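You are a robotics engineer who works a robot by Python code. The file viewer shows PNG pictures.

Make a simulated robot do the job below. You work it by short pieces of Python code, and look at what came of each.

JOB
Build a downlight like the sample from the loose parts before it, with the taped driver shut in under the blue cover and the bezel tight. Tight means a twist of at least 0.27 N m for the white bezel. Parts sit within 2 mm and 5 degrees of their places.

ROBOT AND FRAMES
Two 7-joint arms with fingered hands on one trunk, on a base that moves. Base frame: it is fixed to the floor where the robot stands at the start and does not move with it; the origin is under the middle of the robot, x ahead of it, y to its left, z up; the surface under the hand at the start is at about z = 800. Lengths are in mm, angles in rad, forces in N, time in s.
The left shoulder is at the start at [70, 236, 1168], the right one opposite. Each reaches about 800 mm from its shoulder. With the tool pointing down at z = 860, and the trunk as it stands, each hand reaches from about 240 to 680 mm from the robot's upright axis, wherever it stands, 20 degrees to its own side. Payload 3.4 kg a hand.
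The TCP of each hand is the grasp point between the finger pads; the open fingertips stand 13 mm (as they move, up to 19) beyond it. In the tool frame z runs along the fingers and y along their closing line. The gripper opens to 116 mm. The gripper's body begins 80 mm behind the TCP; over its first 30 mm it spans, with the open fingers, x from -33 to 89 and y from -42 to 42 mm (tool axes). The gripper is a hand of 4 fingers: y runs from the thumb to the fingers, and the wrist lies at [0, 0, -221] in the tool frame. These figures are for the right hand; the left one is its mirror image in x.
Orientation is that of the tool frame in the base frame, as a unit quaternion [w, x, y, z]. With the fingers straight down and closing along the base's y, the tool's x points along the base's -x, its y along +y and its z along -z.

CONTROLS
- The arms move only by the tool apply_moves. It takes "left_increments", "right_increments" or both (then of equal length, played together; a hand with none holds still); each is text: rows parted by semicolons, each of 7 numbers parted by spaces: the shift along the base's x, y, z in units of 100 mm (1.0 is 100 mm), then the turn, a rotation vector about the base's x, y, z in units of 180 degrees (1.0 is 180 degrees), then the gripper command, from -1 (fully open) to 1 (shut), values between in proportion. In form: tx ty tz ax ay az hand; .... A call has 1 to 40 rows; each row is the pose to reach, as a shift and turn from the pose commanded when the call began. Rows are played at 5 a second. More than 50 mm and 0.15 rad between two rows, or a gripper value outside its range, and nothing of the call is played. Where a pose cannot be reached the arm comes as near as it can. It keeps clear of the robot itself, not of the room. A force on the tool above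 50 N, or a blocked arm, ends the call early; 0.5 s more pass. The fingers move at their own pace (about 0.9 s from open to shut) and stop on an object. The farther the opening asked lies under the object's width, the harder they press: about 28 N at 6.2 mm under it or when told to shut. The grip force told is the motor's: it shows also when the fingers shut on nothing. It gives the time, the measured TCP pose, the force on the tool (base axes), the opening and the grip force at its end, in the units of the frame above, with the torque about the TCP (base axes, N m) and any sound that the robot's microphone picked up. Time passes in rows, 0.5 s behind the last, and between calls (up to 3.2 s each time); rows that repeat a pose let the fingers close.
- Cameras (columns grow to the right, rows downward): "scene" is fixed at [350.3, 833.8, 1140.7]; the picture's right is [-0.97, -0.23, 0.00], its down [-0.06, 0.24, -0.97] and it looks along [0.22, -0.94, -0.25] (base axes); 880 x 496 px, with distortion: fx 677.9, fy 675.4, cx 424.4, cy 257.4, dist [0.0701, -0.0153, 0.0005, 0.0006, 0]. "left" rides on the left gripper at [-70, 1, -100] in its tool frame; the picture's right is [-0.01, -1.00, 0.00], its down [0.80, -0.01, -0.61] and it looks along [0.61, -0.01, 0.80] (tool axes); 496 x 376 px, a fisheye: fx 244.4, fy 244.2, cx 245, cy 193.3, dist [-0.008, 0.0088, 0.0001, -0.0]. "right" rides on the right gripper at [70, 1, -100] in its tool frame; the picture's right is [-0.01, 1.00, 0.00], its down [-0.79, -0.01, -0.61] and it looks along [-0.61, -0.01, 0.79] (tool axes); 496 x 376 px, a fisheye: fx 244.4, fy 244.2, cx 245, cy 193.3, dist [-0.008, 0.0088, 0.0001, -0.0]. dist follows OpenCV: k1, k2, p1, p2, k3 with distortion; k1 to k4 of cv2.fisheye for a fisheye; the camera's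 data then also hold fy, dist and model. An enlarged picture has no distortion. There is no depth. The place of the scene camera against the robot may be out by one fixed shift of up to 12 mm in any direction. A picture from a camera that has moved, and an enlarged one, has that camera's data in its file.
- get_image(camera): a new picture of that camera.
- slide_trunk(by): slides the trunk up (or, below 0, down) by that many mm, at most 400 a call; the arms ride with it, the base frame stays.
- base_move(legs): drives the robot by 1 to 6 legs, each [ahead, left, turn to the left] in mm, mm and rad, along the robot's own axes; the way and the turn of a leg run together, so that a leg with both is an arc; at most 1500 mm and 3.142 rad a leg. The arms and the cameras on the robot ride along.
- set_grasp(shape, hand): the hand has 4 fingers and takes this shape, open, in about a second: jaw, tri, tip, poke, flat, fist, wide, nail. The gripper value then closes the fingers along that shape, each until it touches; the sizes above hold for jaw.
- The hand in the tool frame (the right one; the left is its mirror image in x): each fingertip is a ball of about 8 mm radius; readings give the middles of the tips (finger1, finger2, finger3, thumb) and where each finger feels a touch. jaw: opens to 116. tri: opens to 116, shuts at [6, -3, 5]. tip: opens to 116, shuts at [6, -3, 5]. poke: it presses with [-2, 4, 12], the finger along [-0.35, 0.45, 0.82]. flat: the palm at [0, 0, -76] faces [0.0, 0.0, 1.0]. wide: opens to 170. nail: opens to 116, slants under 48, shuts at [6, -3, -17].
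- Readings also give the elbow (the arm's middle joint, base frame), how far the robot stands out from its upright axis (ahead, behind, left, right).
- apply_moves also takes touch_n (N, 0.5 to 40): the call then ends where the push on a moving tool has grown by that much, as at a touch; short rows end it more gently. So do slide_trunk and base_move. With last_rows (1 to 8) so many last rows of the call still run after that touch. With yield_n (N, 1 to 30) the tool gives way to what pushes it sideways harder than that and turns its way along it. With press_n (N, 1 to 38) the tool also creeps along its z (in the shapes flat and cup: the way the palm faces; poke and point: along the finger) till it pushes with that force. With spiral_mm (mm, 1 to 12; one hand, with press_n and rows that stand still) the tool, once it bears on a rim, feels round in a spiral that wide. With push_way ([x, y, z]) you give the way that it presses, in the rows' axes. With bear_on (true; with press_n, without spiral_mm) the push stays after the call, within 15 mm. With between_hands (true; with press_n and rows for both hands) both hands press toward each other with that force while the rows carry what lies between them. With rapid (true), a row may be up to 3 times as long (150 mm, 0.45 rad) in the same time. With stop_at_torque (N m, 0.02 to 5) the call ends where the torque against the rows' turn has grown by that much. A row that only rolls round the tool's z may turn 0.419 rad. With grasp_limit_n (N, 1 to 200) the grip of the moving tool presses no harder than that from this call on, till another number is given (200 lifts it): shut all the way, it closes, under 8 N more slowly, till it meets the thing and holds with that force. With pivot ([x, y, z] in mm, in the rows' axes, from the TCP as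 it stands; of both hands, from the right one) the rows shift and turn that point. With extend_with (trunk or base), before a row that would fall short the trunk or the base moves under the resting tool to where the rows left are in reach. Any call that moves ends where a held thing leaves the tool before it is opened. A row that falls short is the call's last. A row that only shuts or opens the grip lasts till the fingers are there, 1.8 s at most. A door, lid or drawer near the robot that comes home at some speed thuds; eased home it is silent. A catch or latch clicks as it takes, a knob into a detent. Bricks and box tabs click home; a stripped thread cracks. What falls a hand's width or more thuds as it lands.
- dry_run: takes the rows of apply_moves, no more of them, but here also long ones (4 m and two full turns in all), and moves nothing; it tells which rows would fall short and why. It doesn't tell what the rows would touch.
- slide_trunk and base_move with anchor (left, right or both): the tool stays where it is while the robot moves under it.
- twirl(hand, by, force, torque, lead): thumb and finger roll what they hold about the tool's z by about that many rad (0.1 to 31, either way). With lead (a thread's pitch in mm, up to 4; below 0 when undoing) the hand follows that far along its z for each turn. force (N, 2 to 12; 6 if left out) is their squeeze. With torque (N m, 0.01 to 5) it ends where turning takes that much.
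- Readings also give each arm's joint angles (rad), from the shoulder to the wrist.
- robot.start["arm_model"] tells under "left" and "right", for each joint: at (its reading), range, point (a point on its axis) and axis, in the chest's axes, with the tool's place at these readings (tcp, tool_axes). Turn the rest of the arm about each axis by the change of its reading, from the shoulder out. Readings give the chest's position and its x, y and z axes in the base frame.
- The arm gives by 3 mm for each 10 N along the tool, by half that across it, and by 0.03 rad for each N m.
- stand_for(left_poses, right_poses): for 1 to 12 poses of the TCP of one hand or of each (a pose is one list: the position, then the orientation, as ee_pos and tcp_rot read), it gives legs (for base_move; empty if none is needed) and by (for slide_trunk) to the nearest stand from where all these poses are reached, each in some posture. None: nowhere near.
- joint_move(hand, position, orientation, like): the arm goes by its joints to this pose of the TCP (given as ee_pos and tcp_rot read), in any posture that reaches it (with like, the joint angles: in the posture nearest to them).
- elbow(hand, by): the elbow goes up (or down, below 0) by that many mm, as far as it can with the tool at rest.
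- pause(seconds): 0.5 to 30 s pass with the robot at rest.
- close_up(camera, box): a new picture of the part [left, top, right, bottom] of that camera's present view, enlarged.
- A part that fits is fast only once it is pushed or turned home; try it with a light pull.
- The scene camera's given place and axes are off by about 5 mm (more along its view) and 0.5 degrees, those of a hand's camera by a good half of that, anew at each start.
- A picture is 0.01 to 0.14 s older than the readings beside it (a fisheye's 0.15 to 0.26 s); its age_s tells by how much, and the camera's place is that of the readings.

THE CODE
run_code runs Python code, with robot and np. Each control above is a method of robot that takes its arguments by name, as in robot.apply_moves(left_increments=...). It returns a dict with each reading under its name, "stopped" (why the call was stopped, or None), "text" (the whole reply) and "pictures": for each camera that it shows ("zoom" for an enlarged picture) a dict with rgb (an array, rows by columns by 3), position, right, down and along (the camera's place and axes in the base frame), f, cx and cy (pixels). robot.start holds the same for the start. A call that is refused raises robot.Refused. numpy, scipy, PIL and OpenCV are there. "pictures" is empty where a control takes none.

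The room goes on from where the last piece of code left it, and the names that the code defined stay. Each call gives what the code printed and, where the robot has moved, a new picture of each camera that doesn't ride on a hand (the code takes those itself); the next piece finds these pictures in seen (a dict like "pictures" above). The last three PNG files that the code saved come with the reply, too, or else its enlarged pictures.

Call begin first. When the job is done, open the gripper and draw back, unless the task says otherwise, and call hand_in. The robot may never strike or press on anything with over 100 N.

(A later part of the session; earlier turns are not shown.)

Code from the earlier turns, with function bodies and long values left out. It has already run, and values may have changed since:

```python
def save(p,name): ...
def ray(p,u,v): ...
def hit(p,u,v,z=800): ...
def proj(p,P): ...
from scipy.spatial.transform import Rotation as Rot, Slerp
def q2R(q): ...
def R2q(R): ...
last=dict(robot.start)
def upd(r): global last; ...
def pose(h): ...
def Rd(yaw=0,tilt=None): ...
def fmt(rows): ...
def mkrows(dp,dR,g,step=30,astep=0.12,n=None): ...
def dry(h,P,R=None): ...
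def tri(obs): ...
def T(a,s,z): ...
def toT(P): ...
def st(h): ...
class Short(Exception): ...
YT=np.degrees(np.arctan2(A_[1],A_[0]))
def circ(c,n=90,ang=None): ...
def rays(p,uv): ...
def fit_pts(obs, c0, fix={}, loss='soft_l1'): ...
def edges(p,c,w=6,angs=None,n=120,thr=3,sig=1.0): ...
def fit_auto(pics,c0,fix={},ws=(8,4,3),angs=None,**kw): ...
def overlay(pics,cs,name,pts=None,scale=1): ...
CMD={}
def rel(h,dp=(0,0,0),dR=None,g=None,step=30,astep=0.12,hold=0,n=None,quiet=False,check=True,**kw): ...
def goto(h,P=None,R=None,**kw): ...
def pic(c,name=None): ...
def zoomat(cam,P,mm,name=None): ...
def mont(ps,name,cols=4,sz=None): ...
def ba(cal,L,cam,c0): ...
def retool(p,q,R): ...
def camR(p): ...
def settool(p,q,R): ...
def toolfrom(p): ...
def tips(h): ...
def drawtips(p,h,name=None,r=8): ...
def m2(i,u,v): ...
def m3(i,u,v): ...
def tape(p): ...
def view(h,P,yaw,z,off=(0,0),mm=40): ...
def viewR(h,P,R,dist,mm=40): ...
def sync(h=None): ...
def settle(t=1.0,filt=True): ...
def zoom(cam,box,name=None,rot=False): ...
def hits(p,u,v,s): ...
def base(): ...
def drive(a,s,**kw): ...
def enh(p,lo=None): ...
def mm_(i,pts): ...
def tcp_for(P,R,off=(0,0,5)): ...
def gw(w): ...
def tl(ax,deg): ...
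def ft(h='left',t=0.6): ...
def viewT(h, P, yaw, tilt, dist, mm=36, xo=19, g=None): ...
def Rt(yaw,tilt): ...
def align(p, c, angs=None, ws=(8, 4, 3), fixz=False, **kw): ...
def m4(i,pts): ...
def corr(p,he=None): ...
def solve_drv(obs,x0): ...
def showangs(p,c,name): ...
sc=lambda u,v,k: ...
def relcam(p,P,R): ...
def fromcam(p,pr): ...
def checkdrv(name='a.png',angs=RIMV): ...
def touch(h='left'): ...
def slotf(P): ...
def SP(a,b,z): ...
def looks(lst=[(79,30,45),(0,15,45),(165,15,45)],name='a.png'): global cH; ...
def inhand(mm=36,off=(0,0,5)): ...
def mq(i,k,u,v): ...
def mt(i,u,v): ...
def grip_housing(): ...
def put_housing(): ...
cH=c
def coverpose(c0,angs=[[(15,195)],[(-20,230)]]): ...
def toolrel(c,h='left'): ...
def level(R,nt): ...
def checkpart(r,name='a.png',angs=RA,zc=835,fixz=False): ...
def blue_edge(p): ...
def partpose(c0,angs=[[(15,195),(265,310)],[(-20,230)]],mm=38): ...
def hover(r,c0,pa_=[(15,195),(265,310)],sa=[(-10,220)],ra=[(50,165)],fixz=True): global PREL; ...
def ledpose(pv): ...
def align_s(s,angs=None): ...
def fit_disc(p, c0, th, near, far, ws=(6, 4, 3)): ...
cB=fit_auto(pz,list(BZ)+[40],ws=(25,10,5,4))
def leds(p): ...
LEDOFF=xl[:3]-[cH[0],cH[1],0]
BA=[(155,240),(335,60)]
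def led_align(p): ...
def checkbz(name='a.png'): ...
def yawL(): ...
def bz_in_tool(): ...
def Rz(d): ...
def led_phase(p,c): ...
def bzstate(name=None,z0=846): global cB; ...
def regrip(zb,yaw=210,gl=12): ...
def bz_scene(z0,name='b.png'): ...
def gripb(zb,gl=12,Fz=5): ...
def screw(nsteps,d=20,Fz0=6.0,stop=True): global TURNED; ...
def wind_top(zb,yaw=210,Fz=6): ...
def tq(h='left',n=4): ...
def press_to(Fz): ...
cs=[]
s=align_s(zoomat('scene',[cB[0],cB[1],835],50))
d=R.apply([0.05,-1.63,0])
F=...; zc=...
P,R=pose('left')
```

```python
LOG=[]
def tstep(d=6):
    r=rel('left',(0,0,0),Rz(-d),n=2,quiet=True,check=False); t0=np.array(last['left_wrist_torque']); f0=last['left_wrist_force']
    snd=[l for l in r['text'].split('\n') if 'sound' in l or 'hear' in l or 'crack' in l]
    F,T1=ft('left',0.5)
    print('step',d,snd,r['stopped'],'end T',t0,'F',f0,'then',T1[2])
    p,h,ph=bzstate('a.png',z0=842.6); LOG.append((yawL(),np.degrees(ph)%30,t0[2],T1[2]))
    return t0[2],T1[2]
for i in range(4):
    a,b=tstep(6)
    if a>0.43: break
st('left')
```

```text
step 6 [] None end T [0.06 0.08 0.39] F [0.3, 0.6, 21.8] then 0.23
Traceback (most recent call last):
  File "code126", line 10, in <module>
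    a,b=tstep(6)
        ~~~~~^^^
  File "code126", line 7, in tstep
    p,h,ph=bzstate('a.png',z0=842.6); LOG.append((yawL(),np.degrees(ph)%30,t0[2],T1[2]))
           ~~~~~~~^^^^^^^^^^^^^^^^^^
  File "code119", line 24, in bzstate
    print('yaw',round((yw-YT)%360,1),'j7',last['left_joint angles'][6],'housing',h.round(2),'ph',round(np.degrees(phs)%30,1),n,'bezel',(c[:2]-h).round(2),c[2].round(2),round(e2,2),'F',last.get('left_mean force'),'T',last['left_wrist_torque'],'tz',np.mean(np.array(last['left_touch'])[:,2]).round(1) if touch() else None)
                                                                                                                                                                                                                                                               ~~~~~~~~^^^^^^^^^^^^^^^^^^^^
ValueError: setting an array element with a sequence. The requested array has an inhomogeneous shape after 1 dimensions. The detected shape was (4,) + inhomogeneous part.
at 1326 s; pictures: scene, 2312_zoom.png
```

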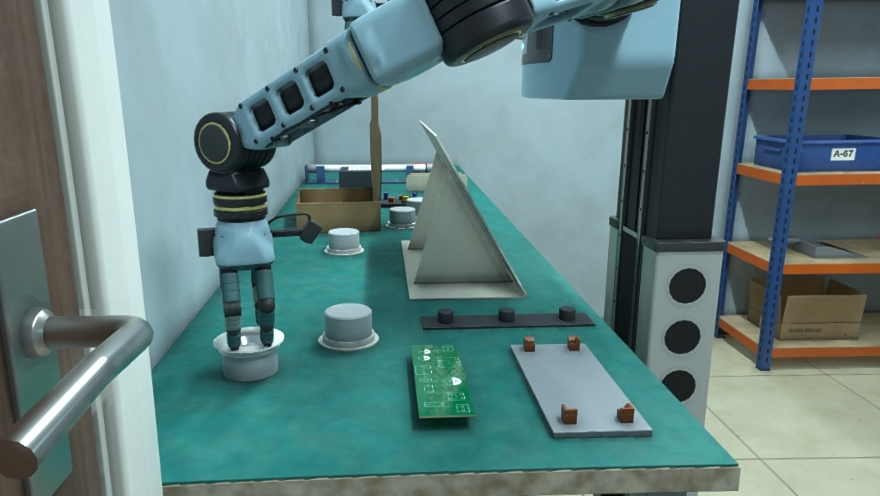

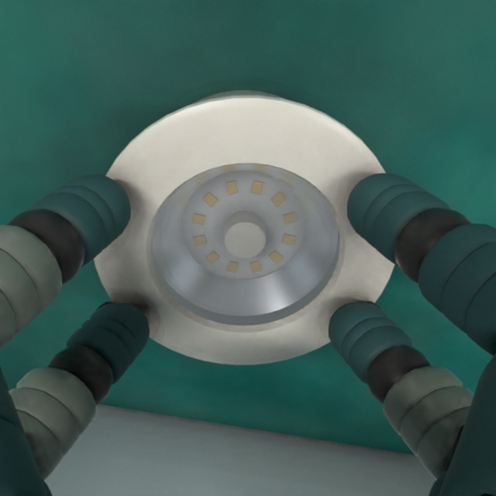

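```python
def bzstate(name=None,z0=846):
    global cB
    p=zoomat('left',[cH[0],cH[1],846],56)
    yw=yawL(); d=yw-(YT+180)
    an=[(155+d,240+d),(335+d,60+d)]
    c=np.array([cH[0],cH[1],z0,41.1])
    for w in (14,6,3): c,e2=fit_pts([(p,edges(p,c,w,an))],c,{3:41.1})
    cB=c
    h,phs,n=led_phase(p,c)
    print('yaw',round((yw-YT)%360,1),'housing',h.round(2),'ph',round(np.degrees(phs)%30,1),n,'bezel',(c[:2]-h).round(2),c[2].round(2),'in tool',pose('left')[1].inv().apply(c[:3]-pose('left')[0]).round(1),'F',last.get('left_mean force'),'T',last['left_wrist_torque'],'touch',touch())
    if name: overlay([p],[c,np.r_[h+LEDOFF[:2],LEDOFF[2],13.54]],name,scale=1.4)
    return p,h,phs
settle(0.5); bzstate('a.png',z0=842.6); st('left'); print(last['left_fingertips'])
s=align_s(zoomat('scene',[cB[0],cB[1],835],50)); overlay([s],[np.r_[cB[:2],842.6,41.1],np.r_[cB[:2],801.3,32.1]],'b.png',scale=1.3)
```

```text
yaw 194.2 housing [722.86 135.08] ph 16.6 12 bezel [0.45 0.12] 842.49 in tool [-0.7 -2.9 14.6] F [-0.4, 0.57, 21.82] T [-0.02, -0.02, 0.21] touch [None, [14.0, 36.2, 12.8], [18.7, -35.5, 12.8], [-21.5, -35.9, 13.0]]
left pos [725.4 133.1 857.1] z [ 0.001  0.002 -1.   ] y [ 0.517 -0.856 -0.001] F [-1.1, 0.7, 21.7] T [-0.02, -0.02, 0.21] w 50.1 gf 0.0 stop None
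   ! left_touch: [-, [14.0, 36.2, 12.8], [18.7, -35.5, 12.8], [-21.5, -35.9, 13.0]]
[[-19.5, 32.9, 4.0], [18.8, 32.5, 5.3], [19.0, -33.0, 4.4], [-17.4, -33.5, 3.0]]
at 1327 s; pictures: scene, a.png, b.png
```

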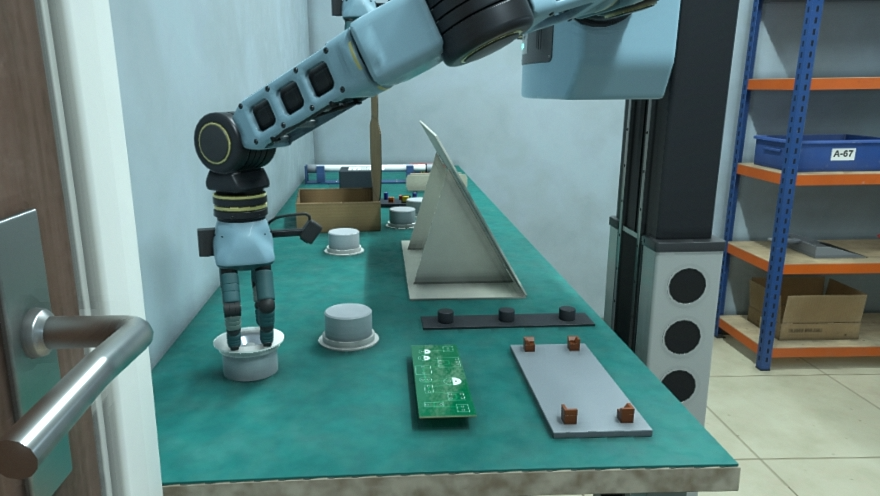

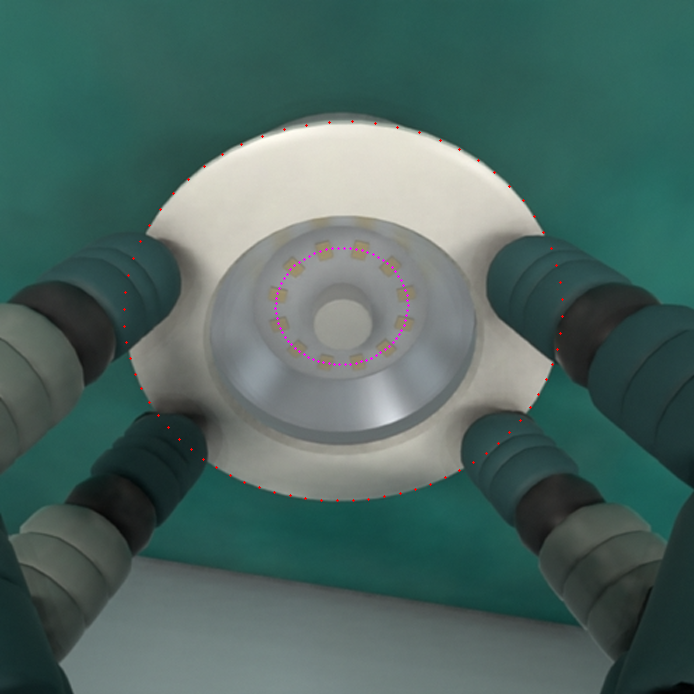

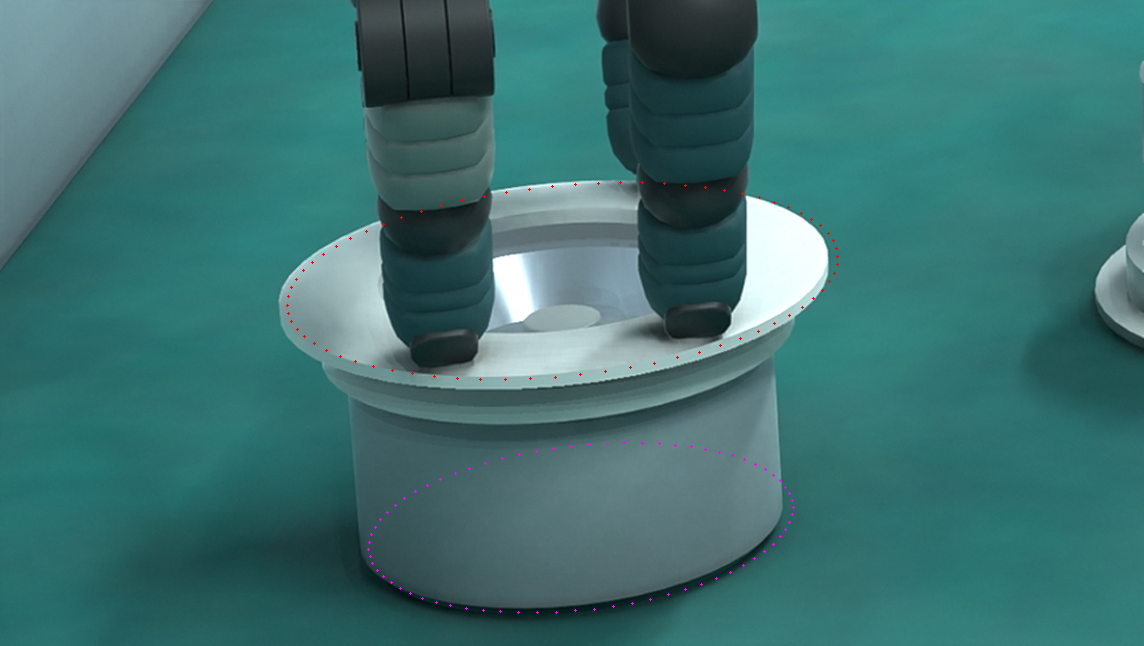

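```python
rel('left',(0,0,16),step=3,quiet=True); settle(0.6); sync('left')
rel('left',(0,0,0),g=gw(44),n=1,hold=2,quiet=True); settle(0.8)
for k in range(2):
    bzstate(z0=842.6); cH[:2]=cB[:2]; P,R=pose('left'); o=R.inv().apply(cB[:3]-P)
    d=R.apply([o[0]-0.2,o[1]-0.5,0]); d[2]=(842.6+17.5-P[2]) if k==0 else 0
    rel('left',d,n=2,quiet=True); settle(0.8)
bzstate('a.png',z0=842.6); st('left')
```

```text
yaw 193.9 housing [723.97 135.77] ph 16.4 12 bezel [-0.08 -0.21] 843.65 in tool [ 0.2 -0.6 20.2] F [0.24, -0.1, -0.19] T [0.01, 0.02, 0.01] touch None
yaw 193.9 housing [724.29 136.08] ph 16.3 12 bezel [ 0.08 -0.11] 843.33 in tool [-0.3  1.5 16.3] F [-0.18, -0.32, -0.04] T [-0.01, 0.02, 0.04] touch None
yaw 193.9 housing [723.87 135.63] ph 16.4 12 bezel [ 0.05 -0.13] 843.35 in tool [ 1.5  0.  16.2] F [-0.23, -0.09, -0.28] T [0.0, -0.01, -0.01] touch None
left pos [722.7 134.8 859.6] z [-0.004 -0.001 -1.   ] y [ 0.511 -0.859 -0.001] F [0.2, 0.4, 0.2] T [0.0, -0.01, -0.01] w 44.6 gf 0.1 stop None
at 1334 s; pictures: scene, a.png
```

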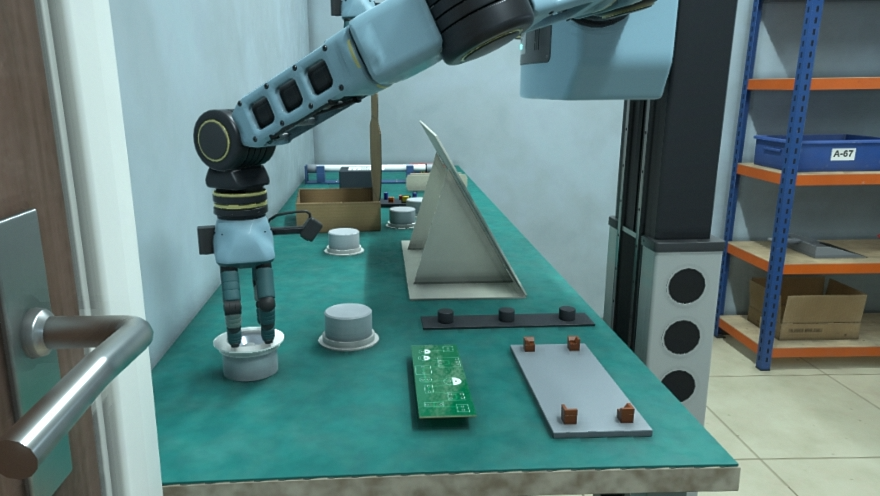

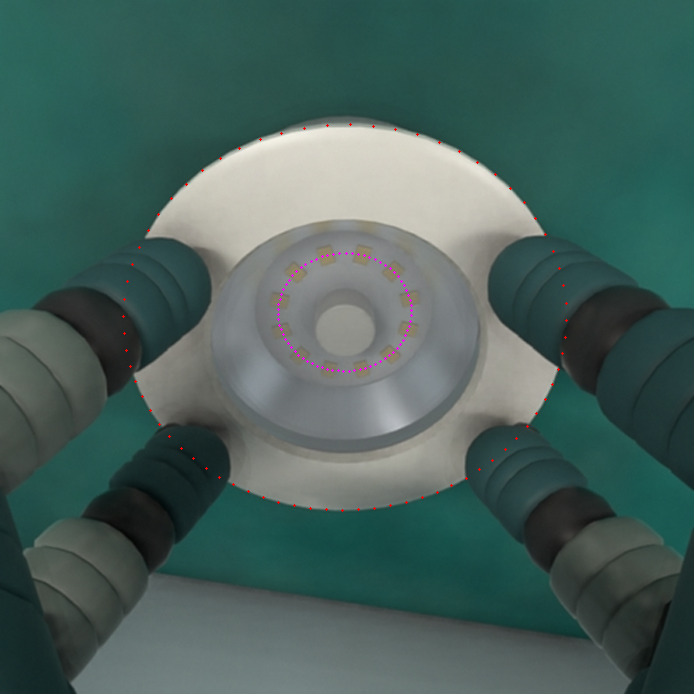

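```python
F,Tq=ft('left',0.6)
for i in range(20):
    if F[2]>23: break
    rel('left',(0,0,-1.0),n=1,quiet=True); F,Tq=ft('left',0.5)
print(F); bzstate(z0=842.6)
for i in range(3):
    a,b=tstep(5)
    if a>0.44 or None in touch(): break
st('left')
```

```text
[-1.47  1.93 24.52]
yaw 193.5 housing [724.58 135.49] ph 16.1 12 bezel [0.61 0.24] 842.11 in tool [ 3.  -0.4 15.9] F [-1.47, 1.93, 24.52] T [0.0, 0.06, -0.08] touch [[-18.6, 33.5, 14.1], [17.9, 32.9, 13.8], [17.7, -32.3, 13.9], [-18.0, -33.0, 14.7]]
step 5 [] None end T [0.07 0.   0.27] F [-0.7, 1.1, 25.5] then 0.19
yaw 189.4 housing [725.99 136.73] ph 15.4 12 bezel [-0.06 -0.16] 843.57 in tool [ 3.7 -0.9 13.9] F [-0.53, 0.96, 24.9] T [0.07, 0.04, 0.19] touch [[-15.9, 33.7, 13.5], [17.9, 31.8, 13.0], [19.2, -33.2, 12.6], [-17.8, -32.3, 13.2]]
step 5 [] None end T [-0.09  0.14  0.41] F [-0.6, -0.6, 24.3] then 0.31
yaw 184.5 housing [723.78 135.83] ph 14.4 12 bezel [-0.17 -0.18] 843.76 in tool [-0.9 -1.9 13.7] F [-0.77, 0.84, 24.42] T [-0.08, 0.17, 0.31] touch [[-16.4, 34.0, 14.3], [17.1, 33.4, 14.1], [18.2, -33.8, 13.8], [-20.1, -32.6, 14.3]]
step 5 [] None end T [-0.21  0.02  0.34] F [3.4, -0.7, 23.5] then 0.34
yaw 179.4 housing [725.19 136.2 ] ph 11.9 12 bezel [-0.26 -0.21] 843.95 in tool [ 0.2 -4.6 13.7] F [3.1, -1.66, 23.57] T [-0.1, 0.08, 0.34] touch [[-15.9, 33.7, 15.0], [16.8, 32.0, 14.0], [19.7, -32.3, 13.5], [-18.7, -33.9, 13.8]]
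left pos [726.  131.6 857.7] z [ 0.003 -0.004 -1.   ] y [ 0.279 -0.96   0.004] F [3.4, -1.4, 24.2] T [-0.1, 0.08, 0.34] w 43.7 gf 0.1 stop None
   ! left_touch: [[-15.9, 33.7, 15.0], [16.8, 32.0, 14.0], [19.7, -32.3, 13.5], [-18.7, -33.9, 13.8]]
at 1353 s; pictures: scene, a.png
```

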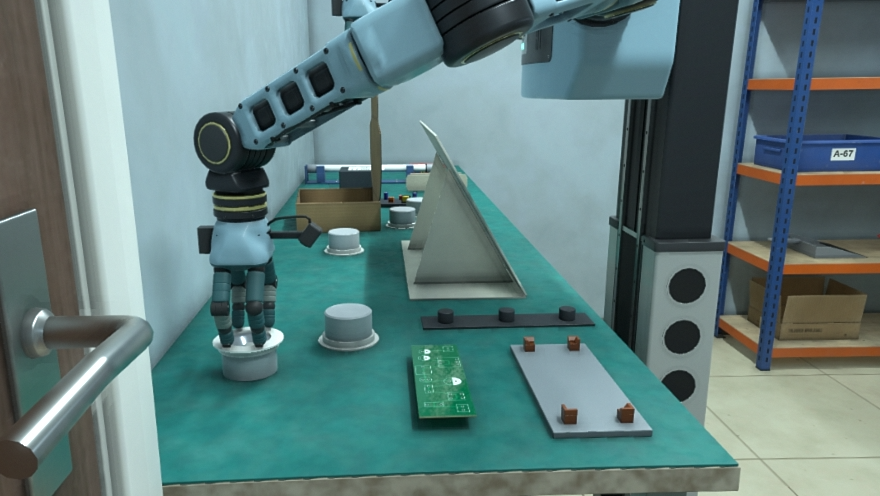

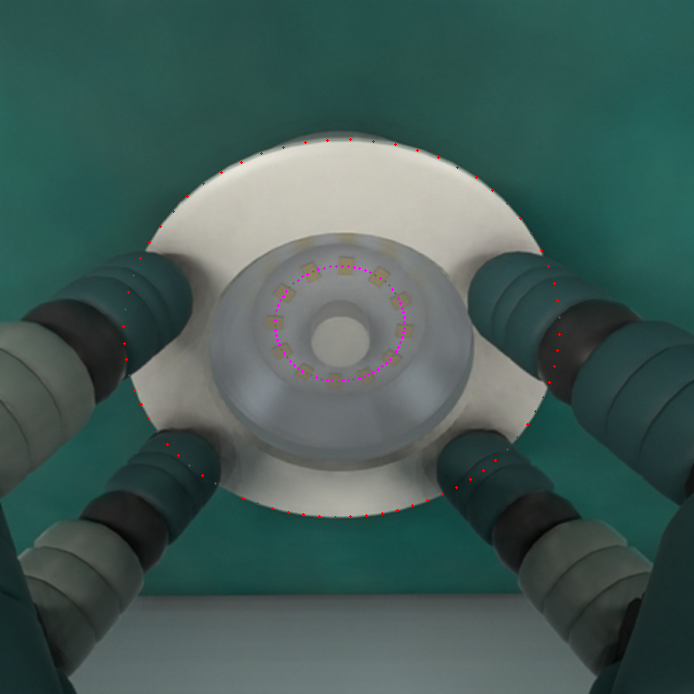

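```python
rel('left',(0,0,18),step=3,quiet=True); settle(0.6); sync('left')
rel('left',(0,0,0),g=gw(57),n=1,hold=2,quiet=True); settle(0.8)
for k in range(3):
    bzstate(z0=842.6); cH[:2]=cB[:2]; P,R=pose('left'); o=R.inv().apply(cB[:3]-P)
    if k>0 and np.hypot(o[0]-0.2,o[1])<0.7: break
    d=R.apply([o[0]-0.2,o[1],0])*(1 if k==0 else 0.6); d[2]=(17.5-o[2]) if k==0 else 0
    rel('left',d,n=2,quiet=True); settle(0.8)
F,Tq=ft('left',0.6); bzstate(z0=842.6)
for i in range(22):
    if F[2]>21: break
    rel('left',(0,0,-1.0),n=1,quiet=True); F,Tq=ft('left',0.5)
    print(F,pose('left')[0].round(1),last['left_gripper_width'],touch())
bzstate('a.png',z0=842.6)
s=align_s(zoomat('scene',[cB[0],cB[1],835],50)); save(s,'b.png')
```

```text
yaw 178.9 housing [725.1  136.27] ph 11.5 12 bezel [-0.08 -0.12] 843.6 in tool [ 2.8  0.8 21.8] F [-0.04, -0.08, -0.24] T [-0.01, -0.02, 0.0] touch None
yaw 178.9 housing [724.78 135.76] ph 11.6 12 bezel [ 0.03 -0.09] 843.37 in tool [ 0.4 -0.7 16.2] F [-0.1, 0.18, 0.28] T [-0.01, 0.01, -0.01] touch None
yaw 178.9 housing [724.75 136.04] ph 11.6 12 bezel [ 0.03 -0.08] 843.37 in tool [ 0.4 -1.  16.2] F [0.08, -0.03, 0.12] T [-0.02, 0.03, -0.01] touch None
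yaw 178.9 housing [724.69 135.49] ph 11.6 12 bezel [ 0.16 -0.05] 843.17 in tool [-1.2 -0.1 18.6] F [-0.18, -0.03, 0.2] T [0.01, 0.01, 0.0] touch None
[-0.46  0.1  -0.11] [724.7 136.3 858.6] 56.9 None
[ 0.16 -0.44 -0.36] [725.2 135.3 859.4] 56.9 None
[-0.09 -0.15  0.  ] [725.6 136.  858.2] 56.9 None
[-0.01  0.07 -0.15] [725.3 135.4 855.7] 57.1 [None, [17.5, 36.1, 12.7], None, None]
[0.12 0.14 1.  ] [725.3 135.3 855.4] 57.1 [[-20.4, 36.3, 11.5], [18.3, 36.4, 12.8], None, None]
[-0.46  0.44  3.24] [725.9 136.1 856.6] 56.8 [[-19.1, 36.8, 12.6], [18.1, 35.9, 12.3], None, [-17.9, -36.6, 12.4]]
[-0.04  0.7   4.  ] [726.  135.8 856.8] 57.0 [[-19.2, 36.3, 11.9], [18.3, 36.1, 11.8], [18.0, -35.6, 12.5], [-18.0, -35.9, 12.3]]
[-0.79  1.    7.09] [726.2 135.7 855.5] 57.4 [[-18.9, 35.1, 11.0], [17.6, 35.1, 11.2], [18.2, -36.1, 11.2], [-18.7, -36.0, 10.5]]
[-0.92 -0.32  8.57] [726.1 136.1 855.5] 57.2 [[-18.8, 36.6, 10.3], [18.1, 35.7, 11.4], [17.5, -35.0, 10.5], [-18.4, -36.3, 11.1]]
[-1.59  0.85 10.34] [726.3 135.8 855.3] 56.4 [[-19.4, 36.1, 11.2], [18.1, 36.0, 11.3], [18.6, -35.4, 10.9], [-18.5, -35.9, 10.2]]
[-1.44  0.82 13.49] [726.6 135.6 855.5] 56.6 [[-18.1, 36.4, 12.0], [17.6, 36.0, 11.3], [18.0, -36.4, 11.0], [-19.1, -36.2, 10.4]]
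[-0.7   0.82 14.75] [726.3 136.  855.2] 56.7 [[-19.8, 36.3, 11.5], [17.4, 36.4, 11.4], [17.8, -34.4, 10.2], [-18.0, -35.9, 11.0]]
[-1.82  0.87 17.17] [726.7 135.3 855.1] 56.9 [[-18.7, 35.7, 12.0], [16.7, 35.6, 11.4], [17.7, -35.8, 11.7], [-18.0, -36.3, 11.1]]
[-0.29  1.25 18.98] [726.6 135.4 855. ] 56.9 [[-19.2, 35.3, 11.3], [17.1, 35.8, 11.3], [18.1, -36.0, 11.9], [-18.2, -35.9, 11.9]]
[-1.98  0.91 21.26] [727.5 136.2 855.4] 56.9 [[-17.1, 36.3, 10.6], [18.2, 36.5, 11.4], [18.1, -35.3, 11.8], [-18.1, -35.6, 10.7]]
yaw 178.9 housing [725.1  135.24] ph 12.0 12 bezel [0.31 0.  ] 842.79 in tool [-2.3  0.4 12.6] F [-1.98, 0.91, 21.26] T [-0.12, 0.14, 0.05] touch [[-17.1, 36.3, 10.6], [18.2, 36.5, 11.4], [18.1, -35.3, 11.8], [-18.1, -35.6, 10.7]]
at 1379 s; pictures: scene, a.png, b.png
```

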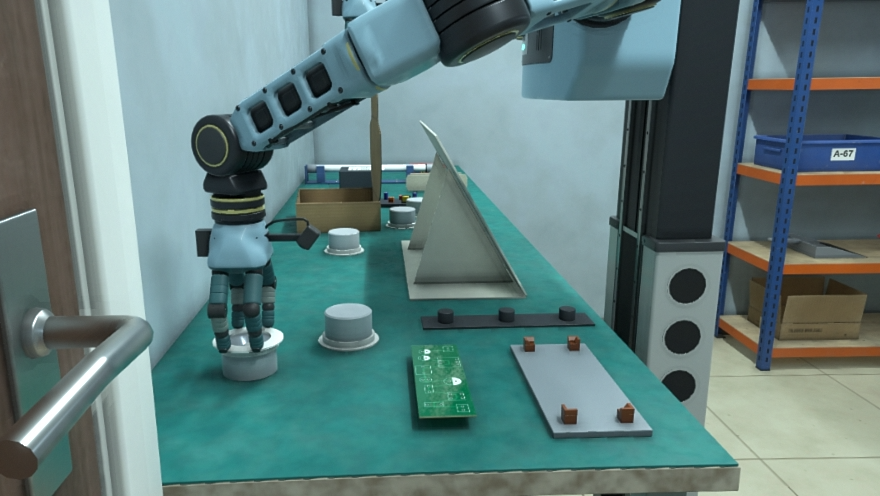

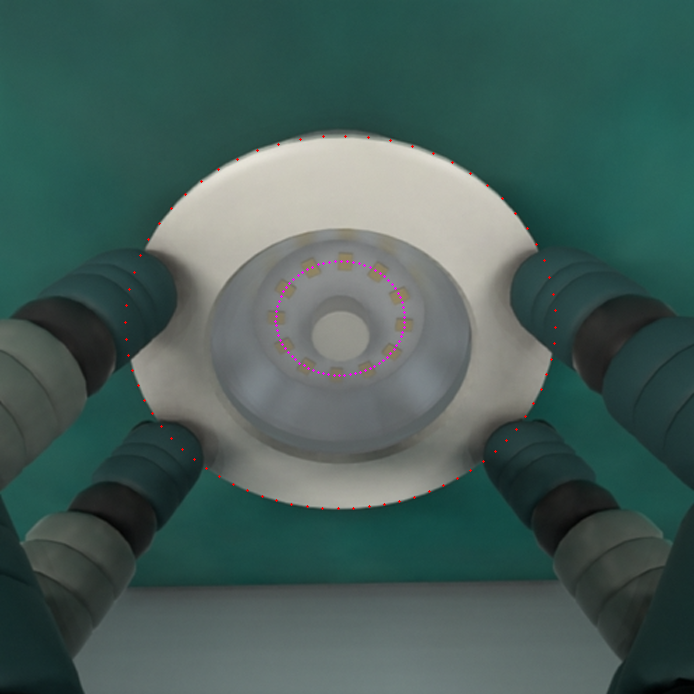

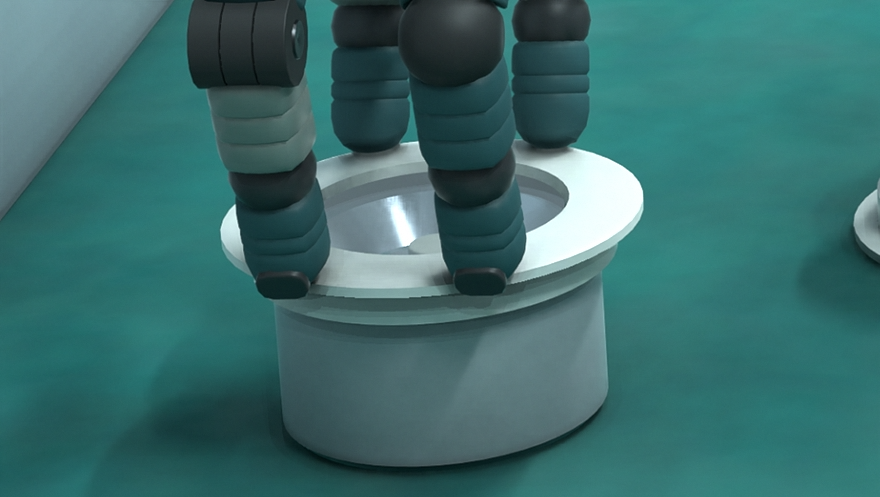

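```python
for i,d in enumerate((6,6,6,6)):
    a,b=tstep(d)
    if a>0.46 or None in touch(): break
st('left'); print(np.round(LOG,2))
```

```text
step 6 [] None end T [0.01 0.22 0.39] F [-0.4, -0.6, 20.9] then 0.31
yaw 173.6 housing [724.08 134.25] ph 10.9 12 bezel [-0.12 -0.07] 843.6 in tool [-4.4  1.  12.1] F [-0.8, 0.43, 21.49] T [-0.03, 0.28, 0.31] touch [[-18.0, 36.9, 11.1], [17.8, 36.2, 10.7], [17.4, -35.0, 11.1], [-18.8, -35.9, 10.9]]
step 6 [] None end T [0.04 0.11 0.36] F [-0.8, -1.6, 18.9] then 0.24
yaw 167.4 housing [726.02 133.87] ph 9.9 12 bezel [-0.03 -0.01] 843.43 in tool [ 0.2  1.4 11.6] F [-0.52, -1.63, 19.33] T [0.06, 0.07, 0.24] touch [[-18.2, 36.0, 10.1], [18.1, 35.2, 10.8], [17.1, -35.3, 10.8], [-18.8, -36.9, 10.5]]
step 6 [] None end T [0.19 0.18 0.31] F [-0.9, -3.9, 19.5] then 0.16
yaw 161.1 housing [726.37 134.16] ph 8.5 12 bezel [ 0.03 -0.  ] 843.29 in tool [-1.3  0.8 11.7] F [-0.61, -2.64, 19.11] T [0.02, 0.16, 0.16] touch [[-18.6, 36.2, 11.5], [17.0, 35.9, 10.9], [17.9, -34.7, 11.6], [-18.3, -36.6, 10.9]]
step 6 [] None end T [-0.04  0.01  0.35] F [1.2, 0.4, 19.9] then 0.28
yaw 155.5 housing [725.35 135.41] ph 4.5 12 bezel [ 0.02 -0.02] 843.33 in tool [-1.4  0.7 10. ] F [0.74, 0.46, 20.46] T [0.09, 0.02, 0.28] touch [[-18.4, 36.9, 11.2], [18.2, 34.8, 10.6], [18.7, -34.1, 10.8], [-18.3, -34.2, 10.4]]
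left pos [726.8 135.8 853.3] z [ 0.002  0.006 -1.   ] y [-0.134 -0.991 -0.006] F [0.4, 0.0, 21.4] T [0.09, 0.02, 0.28] w 53.9 gf 0.7 stop None
   ! left_touch: [[-18.4, 36.9, 11.2], [18.2, 34.8, 10.6], [18.7, -34.1, 10.8], [-18.3, -34.2, 10.4]]
[[-153.76   15.41    0.27    0.19]
 [-158.68   14.42    0.41    0.31]
 [-163.79   11.92    0.34    0.34]
 [-169.56   10.94    0.39    0.31]
 [-175.76    9.94    0.36    0.24]
 [-182.06    8.46    0.31    0.16]
 [-187.68    4.5     0.35    0.28]]
at 1385 s; pictures: scene, a.png
```

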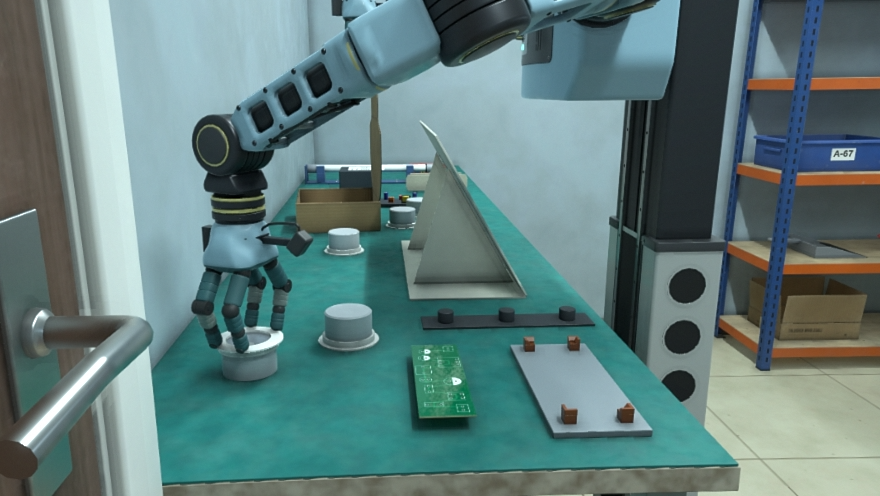

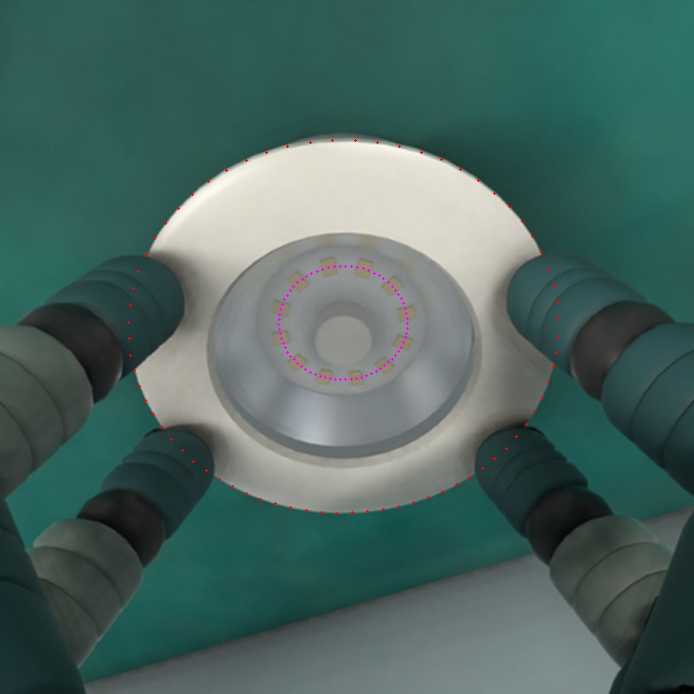

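```python
rel('left',(0,0,20),step=3,quiet=True); settle(0.6); sync('left')
rel('left',(0,0,0),g=gw(92),n=1,hold=2,quiet=True); settle(0.8)
bzstate(z0=842.6); cH[:2]=cB[:2]; print(toT(cB[:3]))
am=robot.start['arm_model']
import json; print(json.dumps(am['right'])[:2500]); print(last['chest position'])
def Rh(az,up=False,pitch=0):
    # right hand pointing along azimuth az (deg, table frame), pitched down by pitch; tool x down (camera below) or up
    a=np.radians(YT+az); pz=np.radians(pitch)
    z=np.array([np.cos(a)*np.cos(pz),np.sin(a)*np.cos(pz),-np.sin(pz)]); y=np.array([-np.sin(a),np.cos(a),0.])*(-1 if up else 1)
    return Rot.from_matrix(np.stack([np.cross(y,z),y,z],1))
print(Rh(45).as_matrix().round(2))
pic('scene','a.png');
```

```text
yaw 154.8 housing [725.11 135.7 ] ph 3.6 12 bezel [ 0.29 -0.15] 842.81 in tool [-1.2  2.2 15.9] F [0.13, 0.04, -0.29] T [0.04, -0.03, -0.01] touch None
[733.5 -80.7 842.8]
{"at": [1.48074, 0.82746, -1.05924, 1.897, -1.48405, 2.01079, 2.64348], "range": [[-1.15192, 2.96706], [-0.40143, 2.56563], [-2.56563, 2.56563], [0.03491, 2.51327], [-2.86234, 2.86234], [-2.00713, 2.00713], [-3.00197, 3.00197]], "point": [[66.5, -169.3, 0.3], [66.5, -236.2, 0.3], [121.8, -296.6, -4.6], [270.4, -420.7, -3.5], [336.8, -358.1, 40.5], [425.6, -194.0, 128.8], [425.8, -194.0, 73.8]], "axis": [[0.0, -1.0, -0.0001], [-0.0869, 0.0001, -0.9962], [0.6741, -0.7363, -0.0589], [-0.2833, -0.3314, 0.8999], [0.4301, 0.7948, 0.4281], [-0.8785, 0.4778, -0.0044], [0.005, 0.0, -1.0]], "slides": [false, false, false, false, false, false, false], "tcp": [426.7, -194.0, -92.6], "tool_axes": [[-1.0, 0.0001, -0.005], [0.0001, 1.0, 0.0], [0.005, 0.0, -1.0]]}
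[320.0, -302.0, 1271.4]
[[ 0.   -0.88  0.47]
 [ 0.    0.47  0.88]
 [-1.    0.    0.  ]]
at 1390 s; pictures: scene, a.png
```

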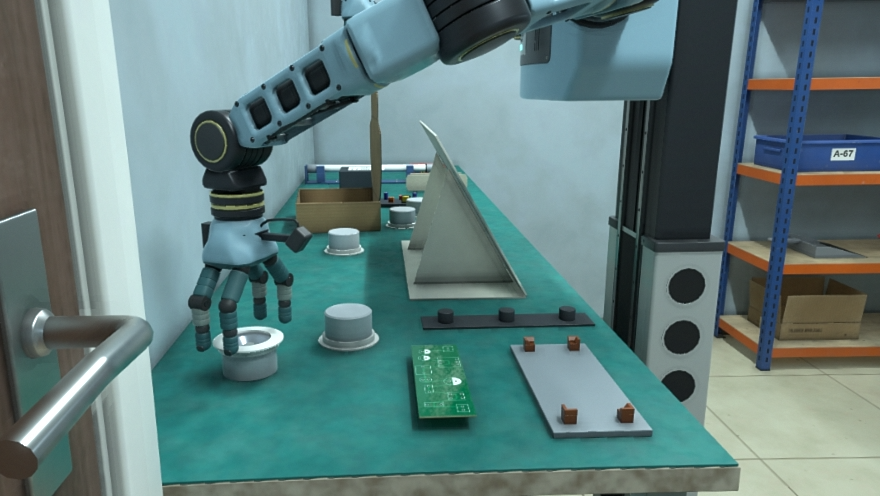

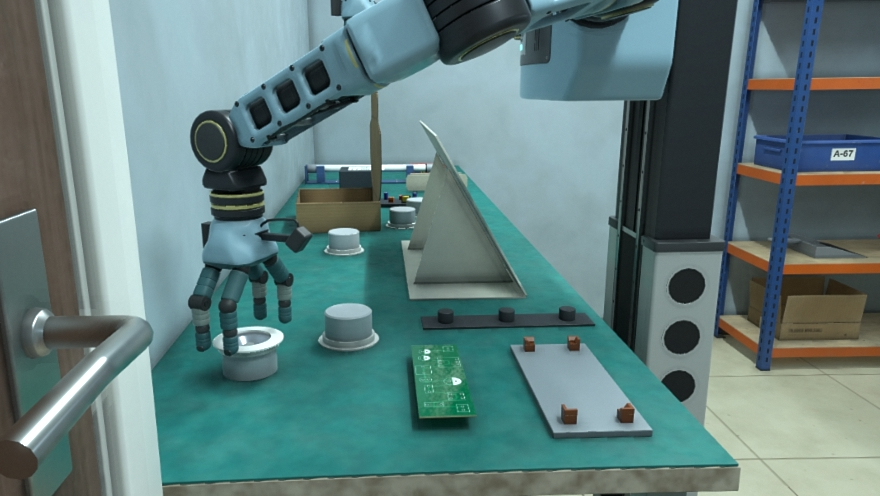

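```python
rel('left',(0,0,40),quiet=True)
goto('left',T(680,-170,990),Rd(YT+180)); settle(0.5)
print(base(), toT(pose('right')[0]), toT(np.array(last['right_elbow'])), toT(np.array(last['left_elbow'])))
drive(120,-140)
print(toT(np.array(last['right_elbow'])), toT(np.array(last['left_elbow'])))
dry('left',[cB[0],cB[1],846],Rd(YT+180));
```

```text
left pos [697.9  33.1 991.3] z [-0.002  0.002 -1.   ] y [ 0.289 -0.957 -0.002] F [-0.3, -0.3, -0.8] T [-0.02, -0.01, 0.01] w 92.3 gf 0.0 stop None
(array([ 215. , -382.1, 1271.4]), np.float64(0.3015426593667415)) [ 609.1 -721.8 1176.6] [ 374.4 -878.4 1286. ] [ 475.8   53.2 1263.9]
base (array([ 120.6, -139.6, 1270.8]), np.float64(0.29913856213063955)) stop None
left [584.6  71.2 991. ] 92.3 0.1
right [ 515.3 -478.3 1174.9] 116.1 0.1
[ 279.4 -636.3 1286. ] [ 381.9  296.1 1263.6]
left hand would fall short: row 6 (row 6: the arm is stretched; short by 31.0 mm and 0.0 rad; the last pose is in reach with the trunk moved by -100.0 mm; with extend_with the robot looks for a place from which the rows are in reach)
left fingertips at the last pose, as now bent (base frame): [[722.0, 79.0, 841.0], [759.0, 89.0, 841.0], [728.0, 193.0, 840.0], [692.0, 181.0, 840.0]]
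at 1397 s; pictures: scene
```

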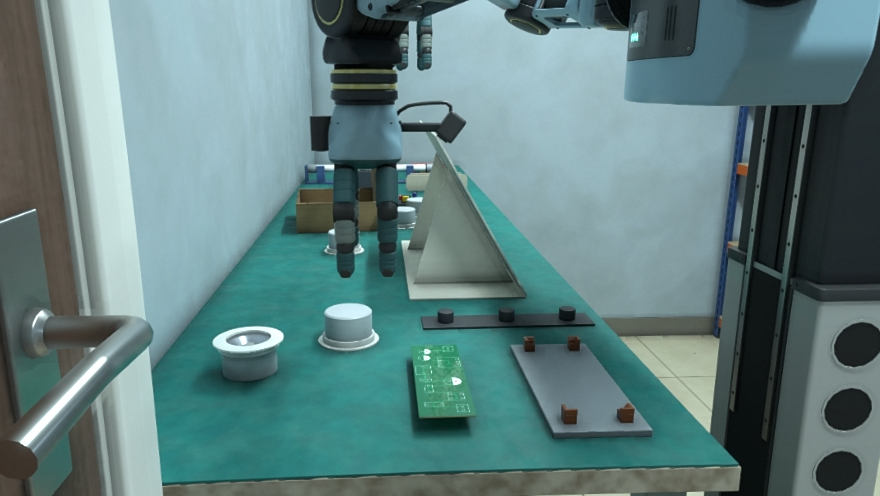

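```python
drive(180,-140)
goto('left',[cB[0],cB[1],900],Rd(YT+180)); settle(0.8)
goto('left',[cB[0],cB[1],872]); settle(1.0)
p=zoomat('left',[cB[0],cB[1],843],60)
c=fit_auto([p],[cB[0],cB[1],843,41.1],fix={3:41.1},ws=(25,12,6,3),angs=[BA])
s=align_s(zoomat('scene',[cB[0],cB[1],840],70))
overlay([p,s],[c],'a.png',scale=1.2); print(last['left_joint angles'])
dry('left',[c[0],c[1],845]);
```

```text
base (array([ 149. , -138.8, 1271.9]), np.float64(0.29913856213063955)) stop stopped in leg 1: the robot was blocked (the scanner: something stands in the base's way); the commanded pose is now the measured one
left [611.2  71.8 990.7] 92.3 0.0
right [ 541.3 -478.7 1174.1] 116.1 0.0
left pos [726.6 134.4 900. ] z [-0.001  0.004 -1.   ] y [ 0.285 -0.959 -0.004] F [0.2, 0.6, -0.9] T [0.0, 0.01, -0.04] w 92.3 gf 0.0 stop None
left pos [724.9 135.4 872.1] z [-0.002  0.002 -1.   ] y [ 0.285 -0.959 -0.002] F [0.6, 0.0, -0.1] T [-0.03, 0.01, -0.01] w 92.3 gf 0.1 stop None
circle [725.49 135.19 843.37  41.1 ] T [733.5 -81.  843.4] err 0.05 [58]
[1.281, -0.037, -1.712, 0.548, -1.614, 1.258, 2.175]
every row is in reach
left fingertips at the last pose, as now bent (base frame): [[723.0, 80.0, 840.0], [759.0, 90.0, 840.0], [728.0, 193.0, 840.0], [693.0, 181.0, 840.0]]
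at 1406 s; pictures: scene, a.png
```

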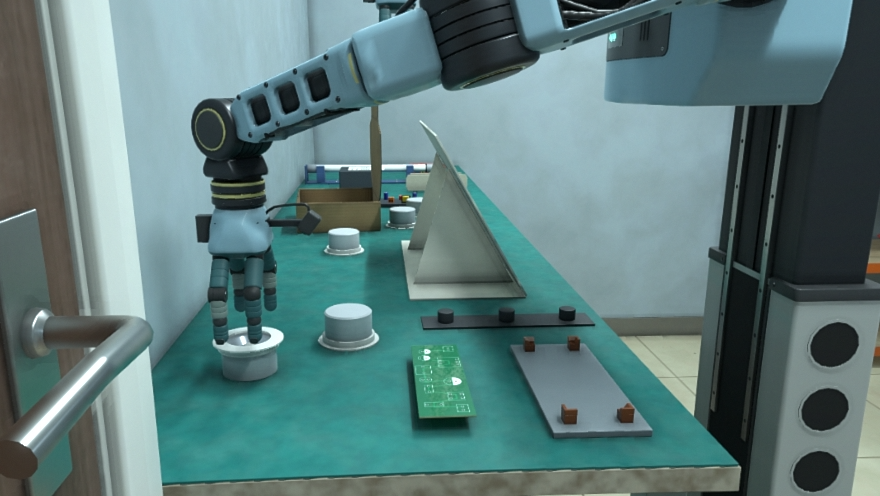

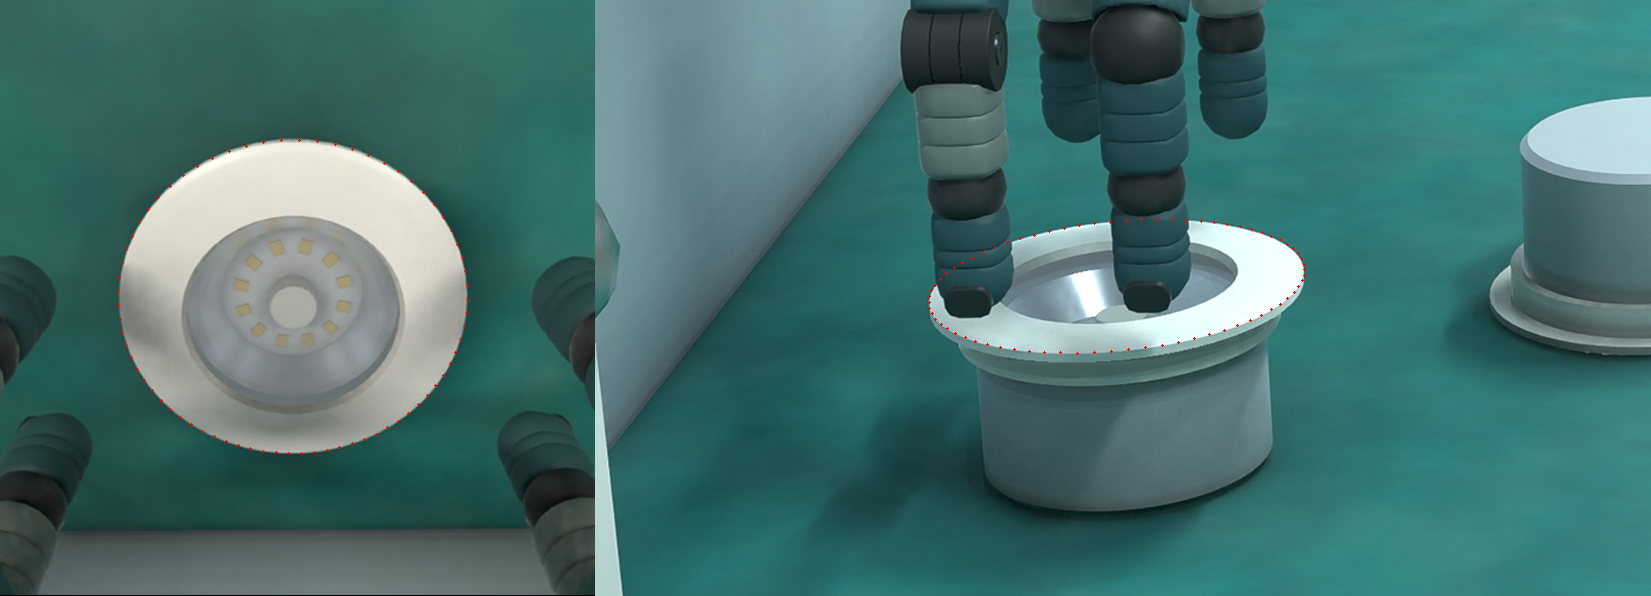

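```python
cH[:2]=c[:2]
goto('left',[c[0],c[1],847.0],step=8,quiet=True); settle(1.0)
for k in range(2):
    bzstate(z0=843); P,R=pose('left'); o=R.inv().apply(cB[:3]-P)
    e=o-np.array([0.3,0,3.4])
    if np.linalg.norm(e)<0.9: break
    rel('left',R.apply(e)*0.8,n=2,quiet=True); settle(0.9)
rel('left',(0,0,0),g=gw(76),n=1,hold=1,quiet=True)
rel('left',(0,0,0),g=gw(55),n=1,hold=4,grasp_limit_n=16)
print(ft('left',0.8)); bzstate('a.png',z0=843);
```

```text
yaw 180.2 housing [725.22 135.46] ph 3.6 12 bezel [ 0.06 -0.24] 843.33 in tool [ 0.8 -0.1  2. ] F [0.12, -0.03, 0.1] T [0.02, 0.0, 0.02] touch None
yaw 180.1 housing [725.01 135.22] ph 3.7 12 bezel [ 0.23 -0.19] 843.0 in tool [ 0.4 -0.1  4.6] F [-0.08, 0.12, -0.16] T [0.0, -0.01, 0.02] touch None
left pos [727.1 134.8 846.1] z [ 0.002  0.002 -1.   ] y [ 0.293 -0.956 -0.002] F [-0.2, -0.1, 0.0] T [0.0, 0.02, -0.01] w 57.4 gf 11.7 stop None
   ! left_touch: [[-16.8, 33.8, 1.9], [17.9, 32.7, 3.1], [15.3, -33.3, 2.8], [-16.7, -32.7, 2.4]]
(array([-0.01, -0.02, -0.12]), array([ 0.01, -0.01,  0.02]))
yaw 180.2 housing [728.3  135.78] ph 29.0 1 bezel [0. 0.] 839.55 in tool [ 1.3 -0.6  6.6] F [-0.01, -0.02, -0.12] T [0.01, -0.01, 0.02] touch [[-17.4, 34.4, 2.1], [16.8, 33.4, 2.2], [14.9, -32.4, 2.9], [-16.9, -33.2, 2.1]]
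at 1416 s; pictures: scene, a.png
```

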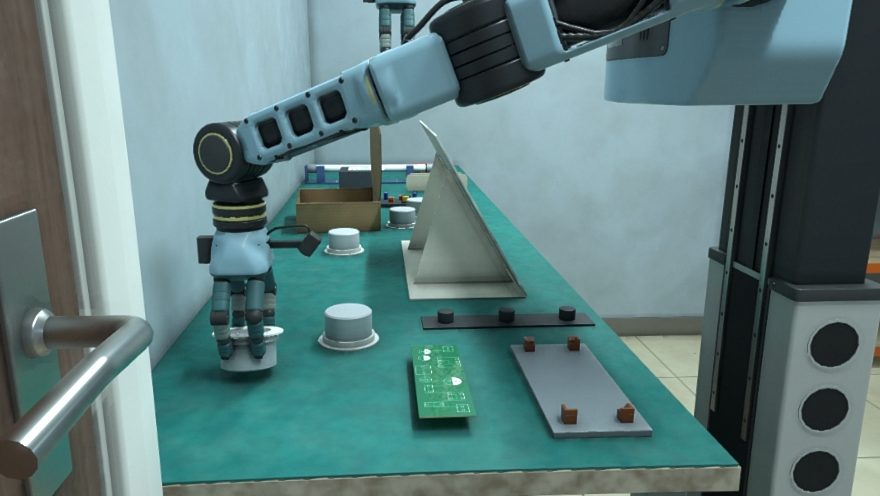

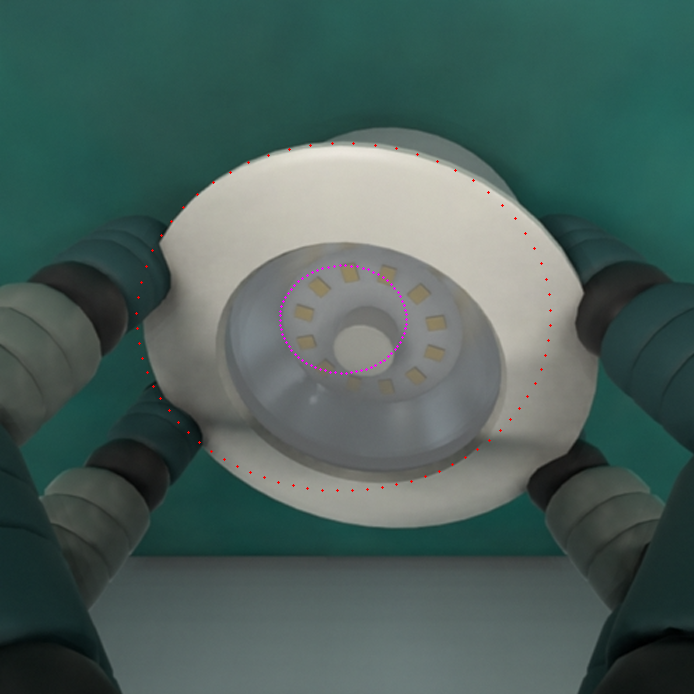

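```python
s=align_s(zoomat('scene',[cH[0],cH[1],835],55)); save(s,'b.png')
p=zoomat('left',[cH[0],cH[1],846],62)
overlay([p],[np.r_[cH[:2],843,41.1]],'a.png',scale=1.4)
print(ft('left',0.8)); st('left'); print(last['left_fingertips'])
```

```text
(array([-0.13,  0.13, -0.07]), array([ 0.01, -0.06,  0.01]))
left pos [727.2 134.8 846.1] z [ 0.002  0.002 -1.   ] y [ 0.293 -0.956 -0.002] F [0.4, 0.0, -0.1] T [0.01, -0.06, 0.01] w 57.9 gf 13.2 stop None
   ! left_touch: [[-17.2, 33.9, 2.2], [16.6, 33.3, 1.4], [14.7, -32.7, 2.7], [-17.1, -33.7, 2.8]]
[[-18.2, 36.8, 5.2], [18.4, 35.8, 5.0], [18.8, -36.0, 4.9], [-18.6, -36.8, 5.2]]
at 1417 s; pictures: scene, b.png, a.png
```

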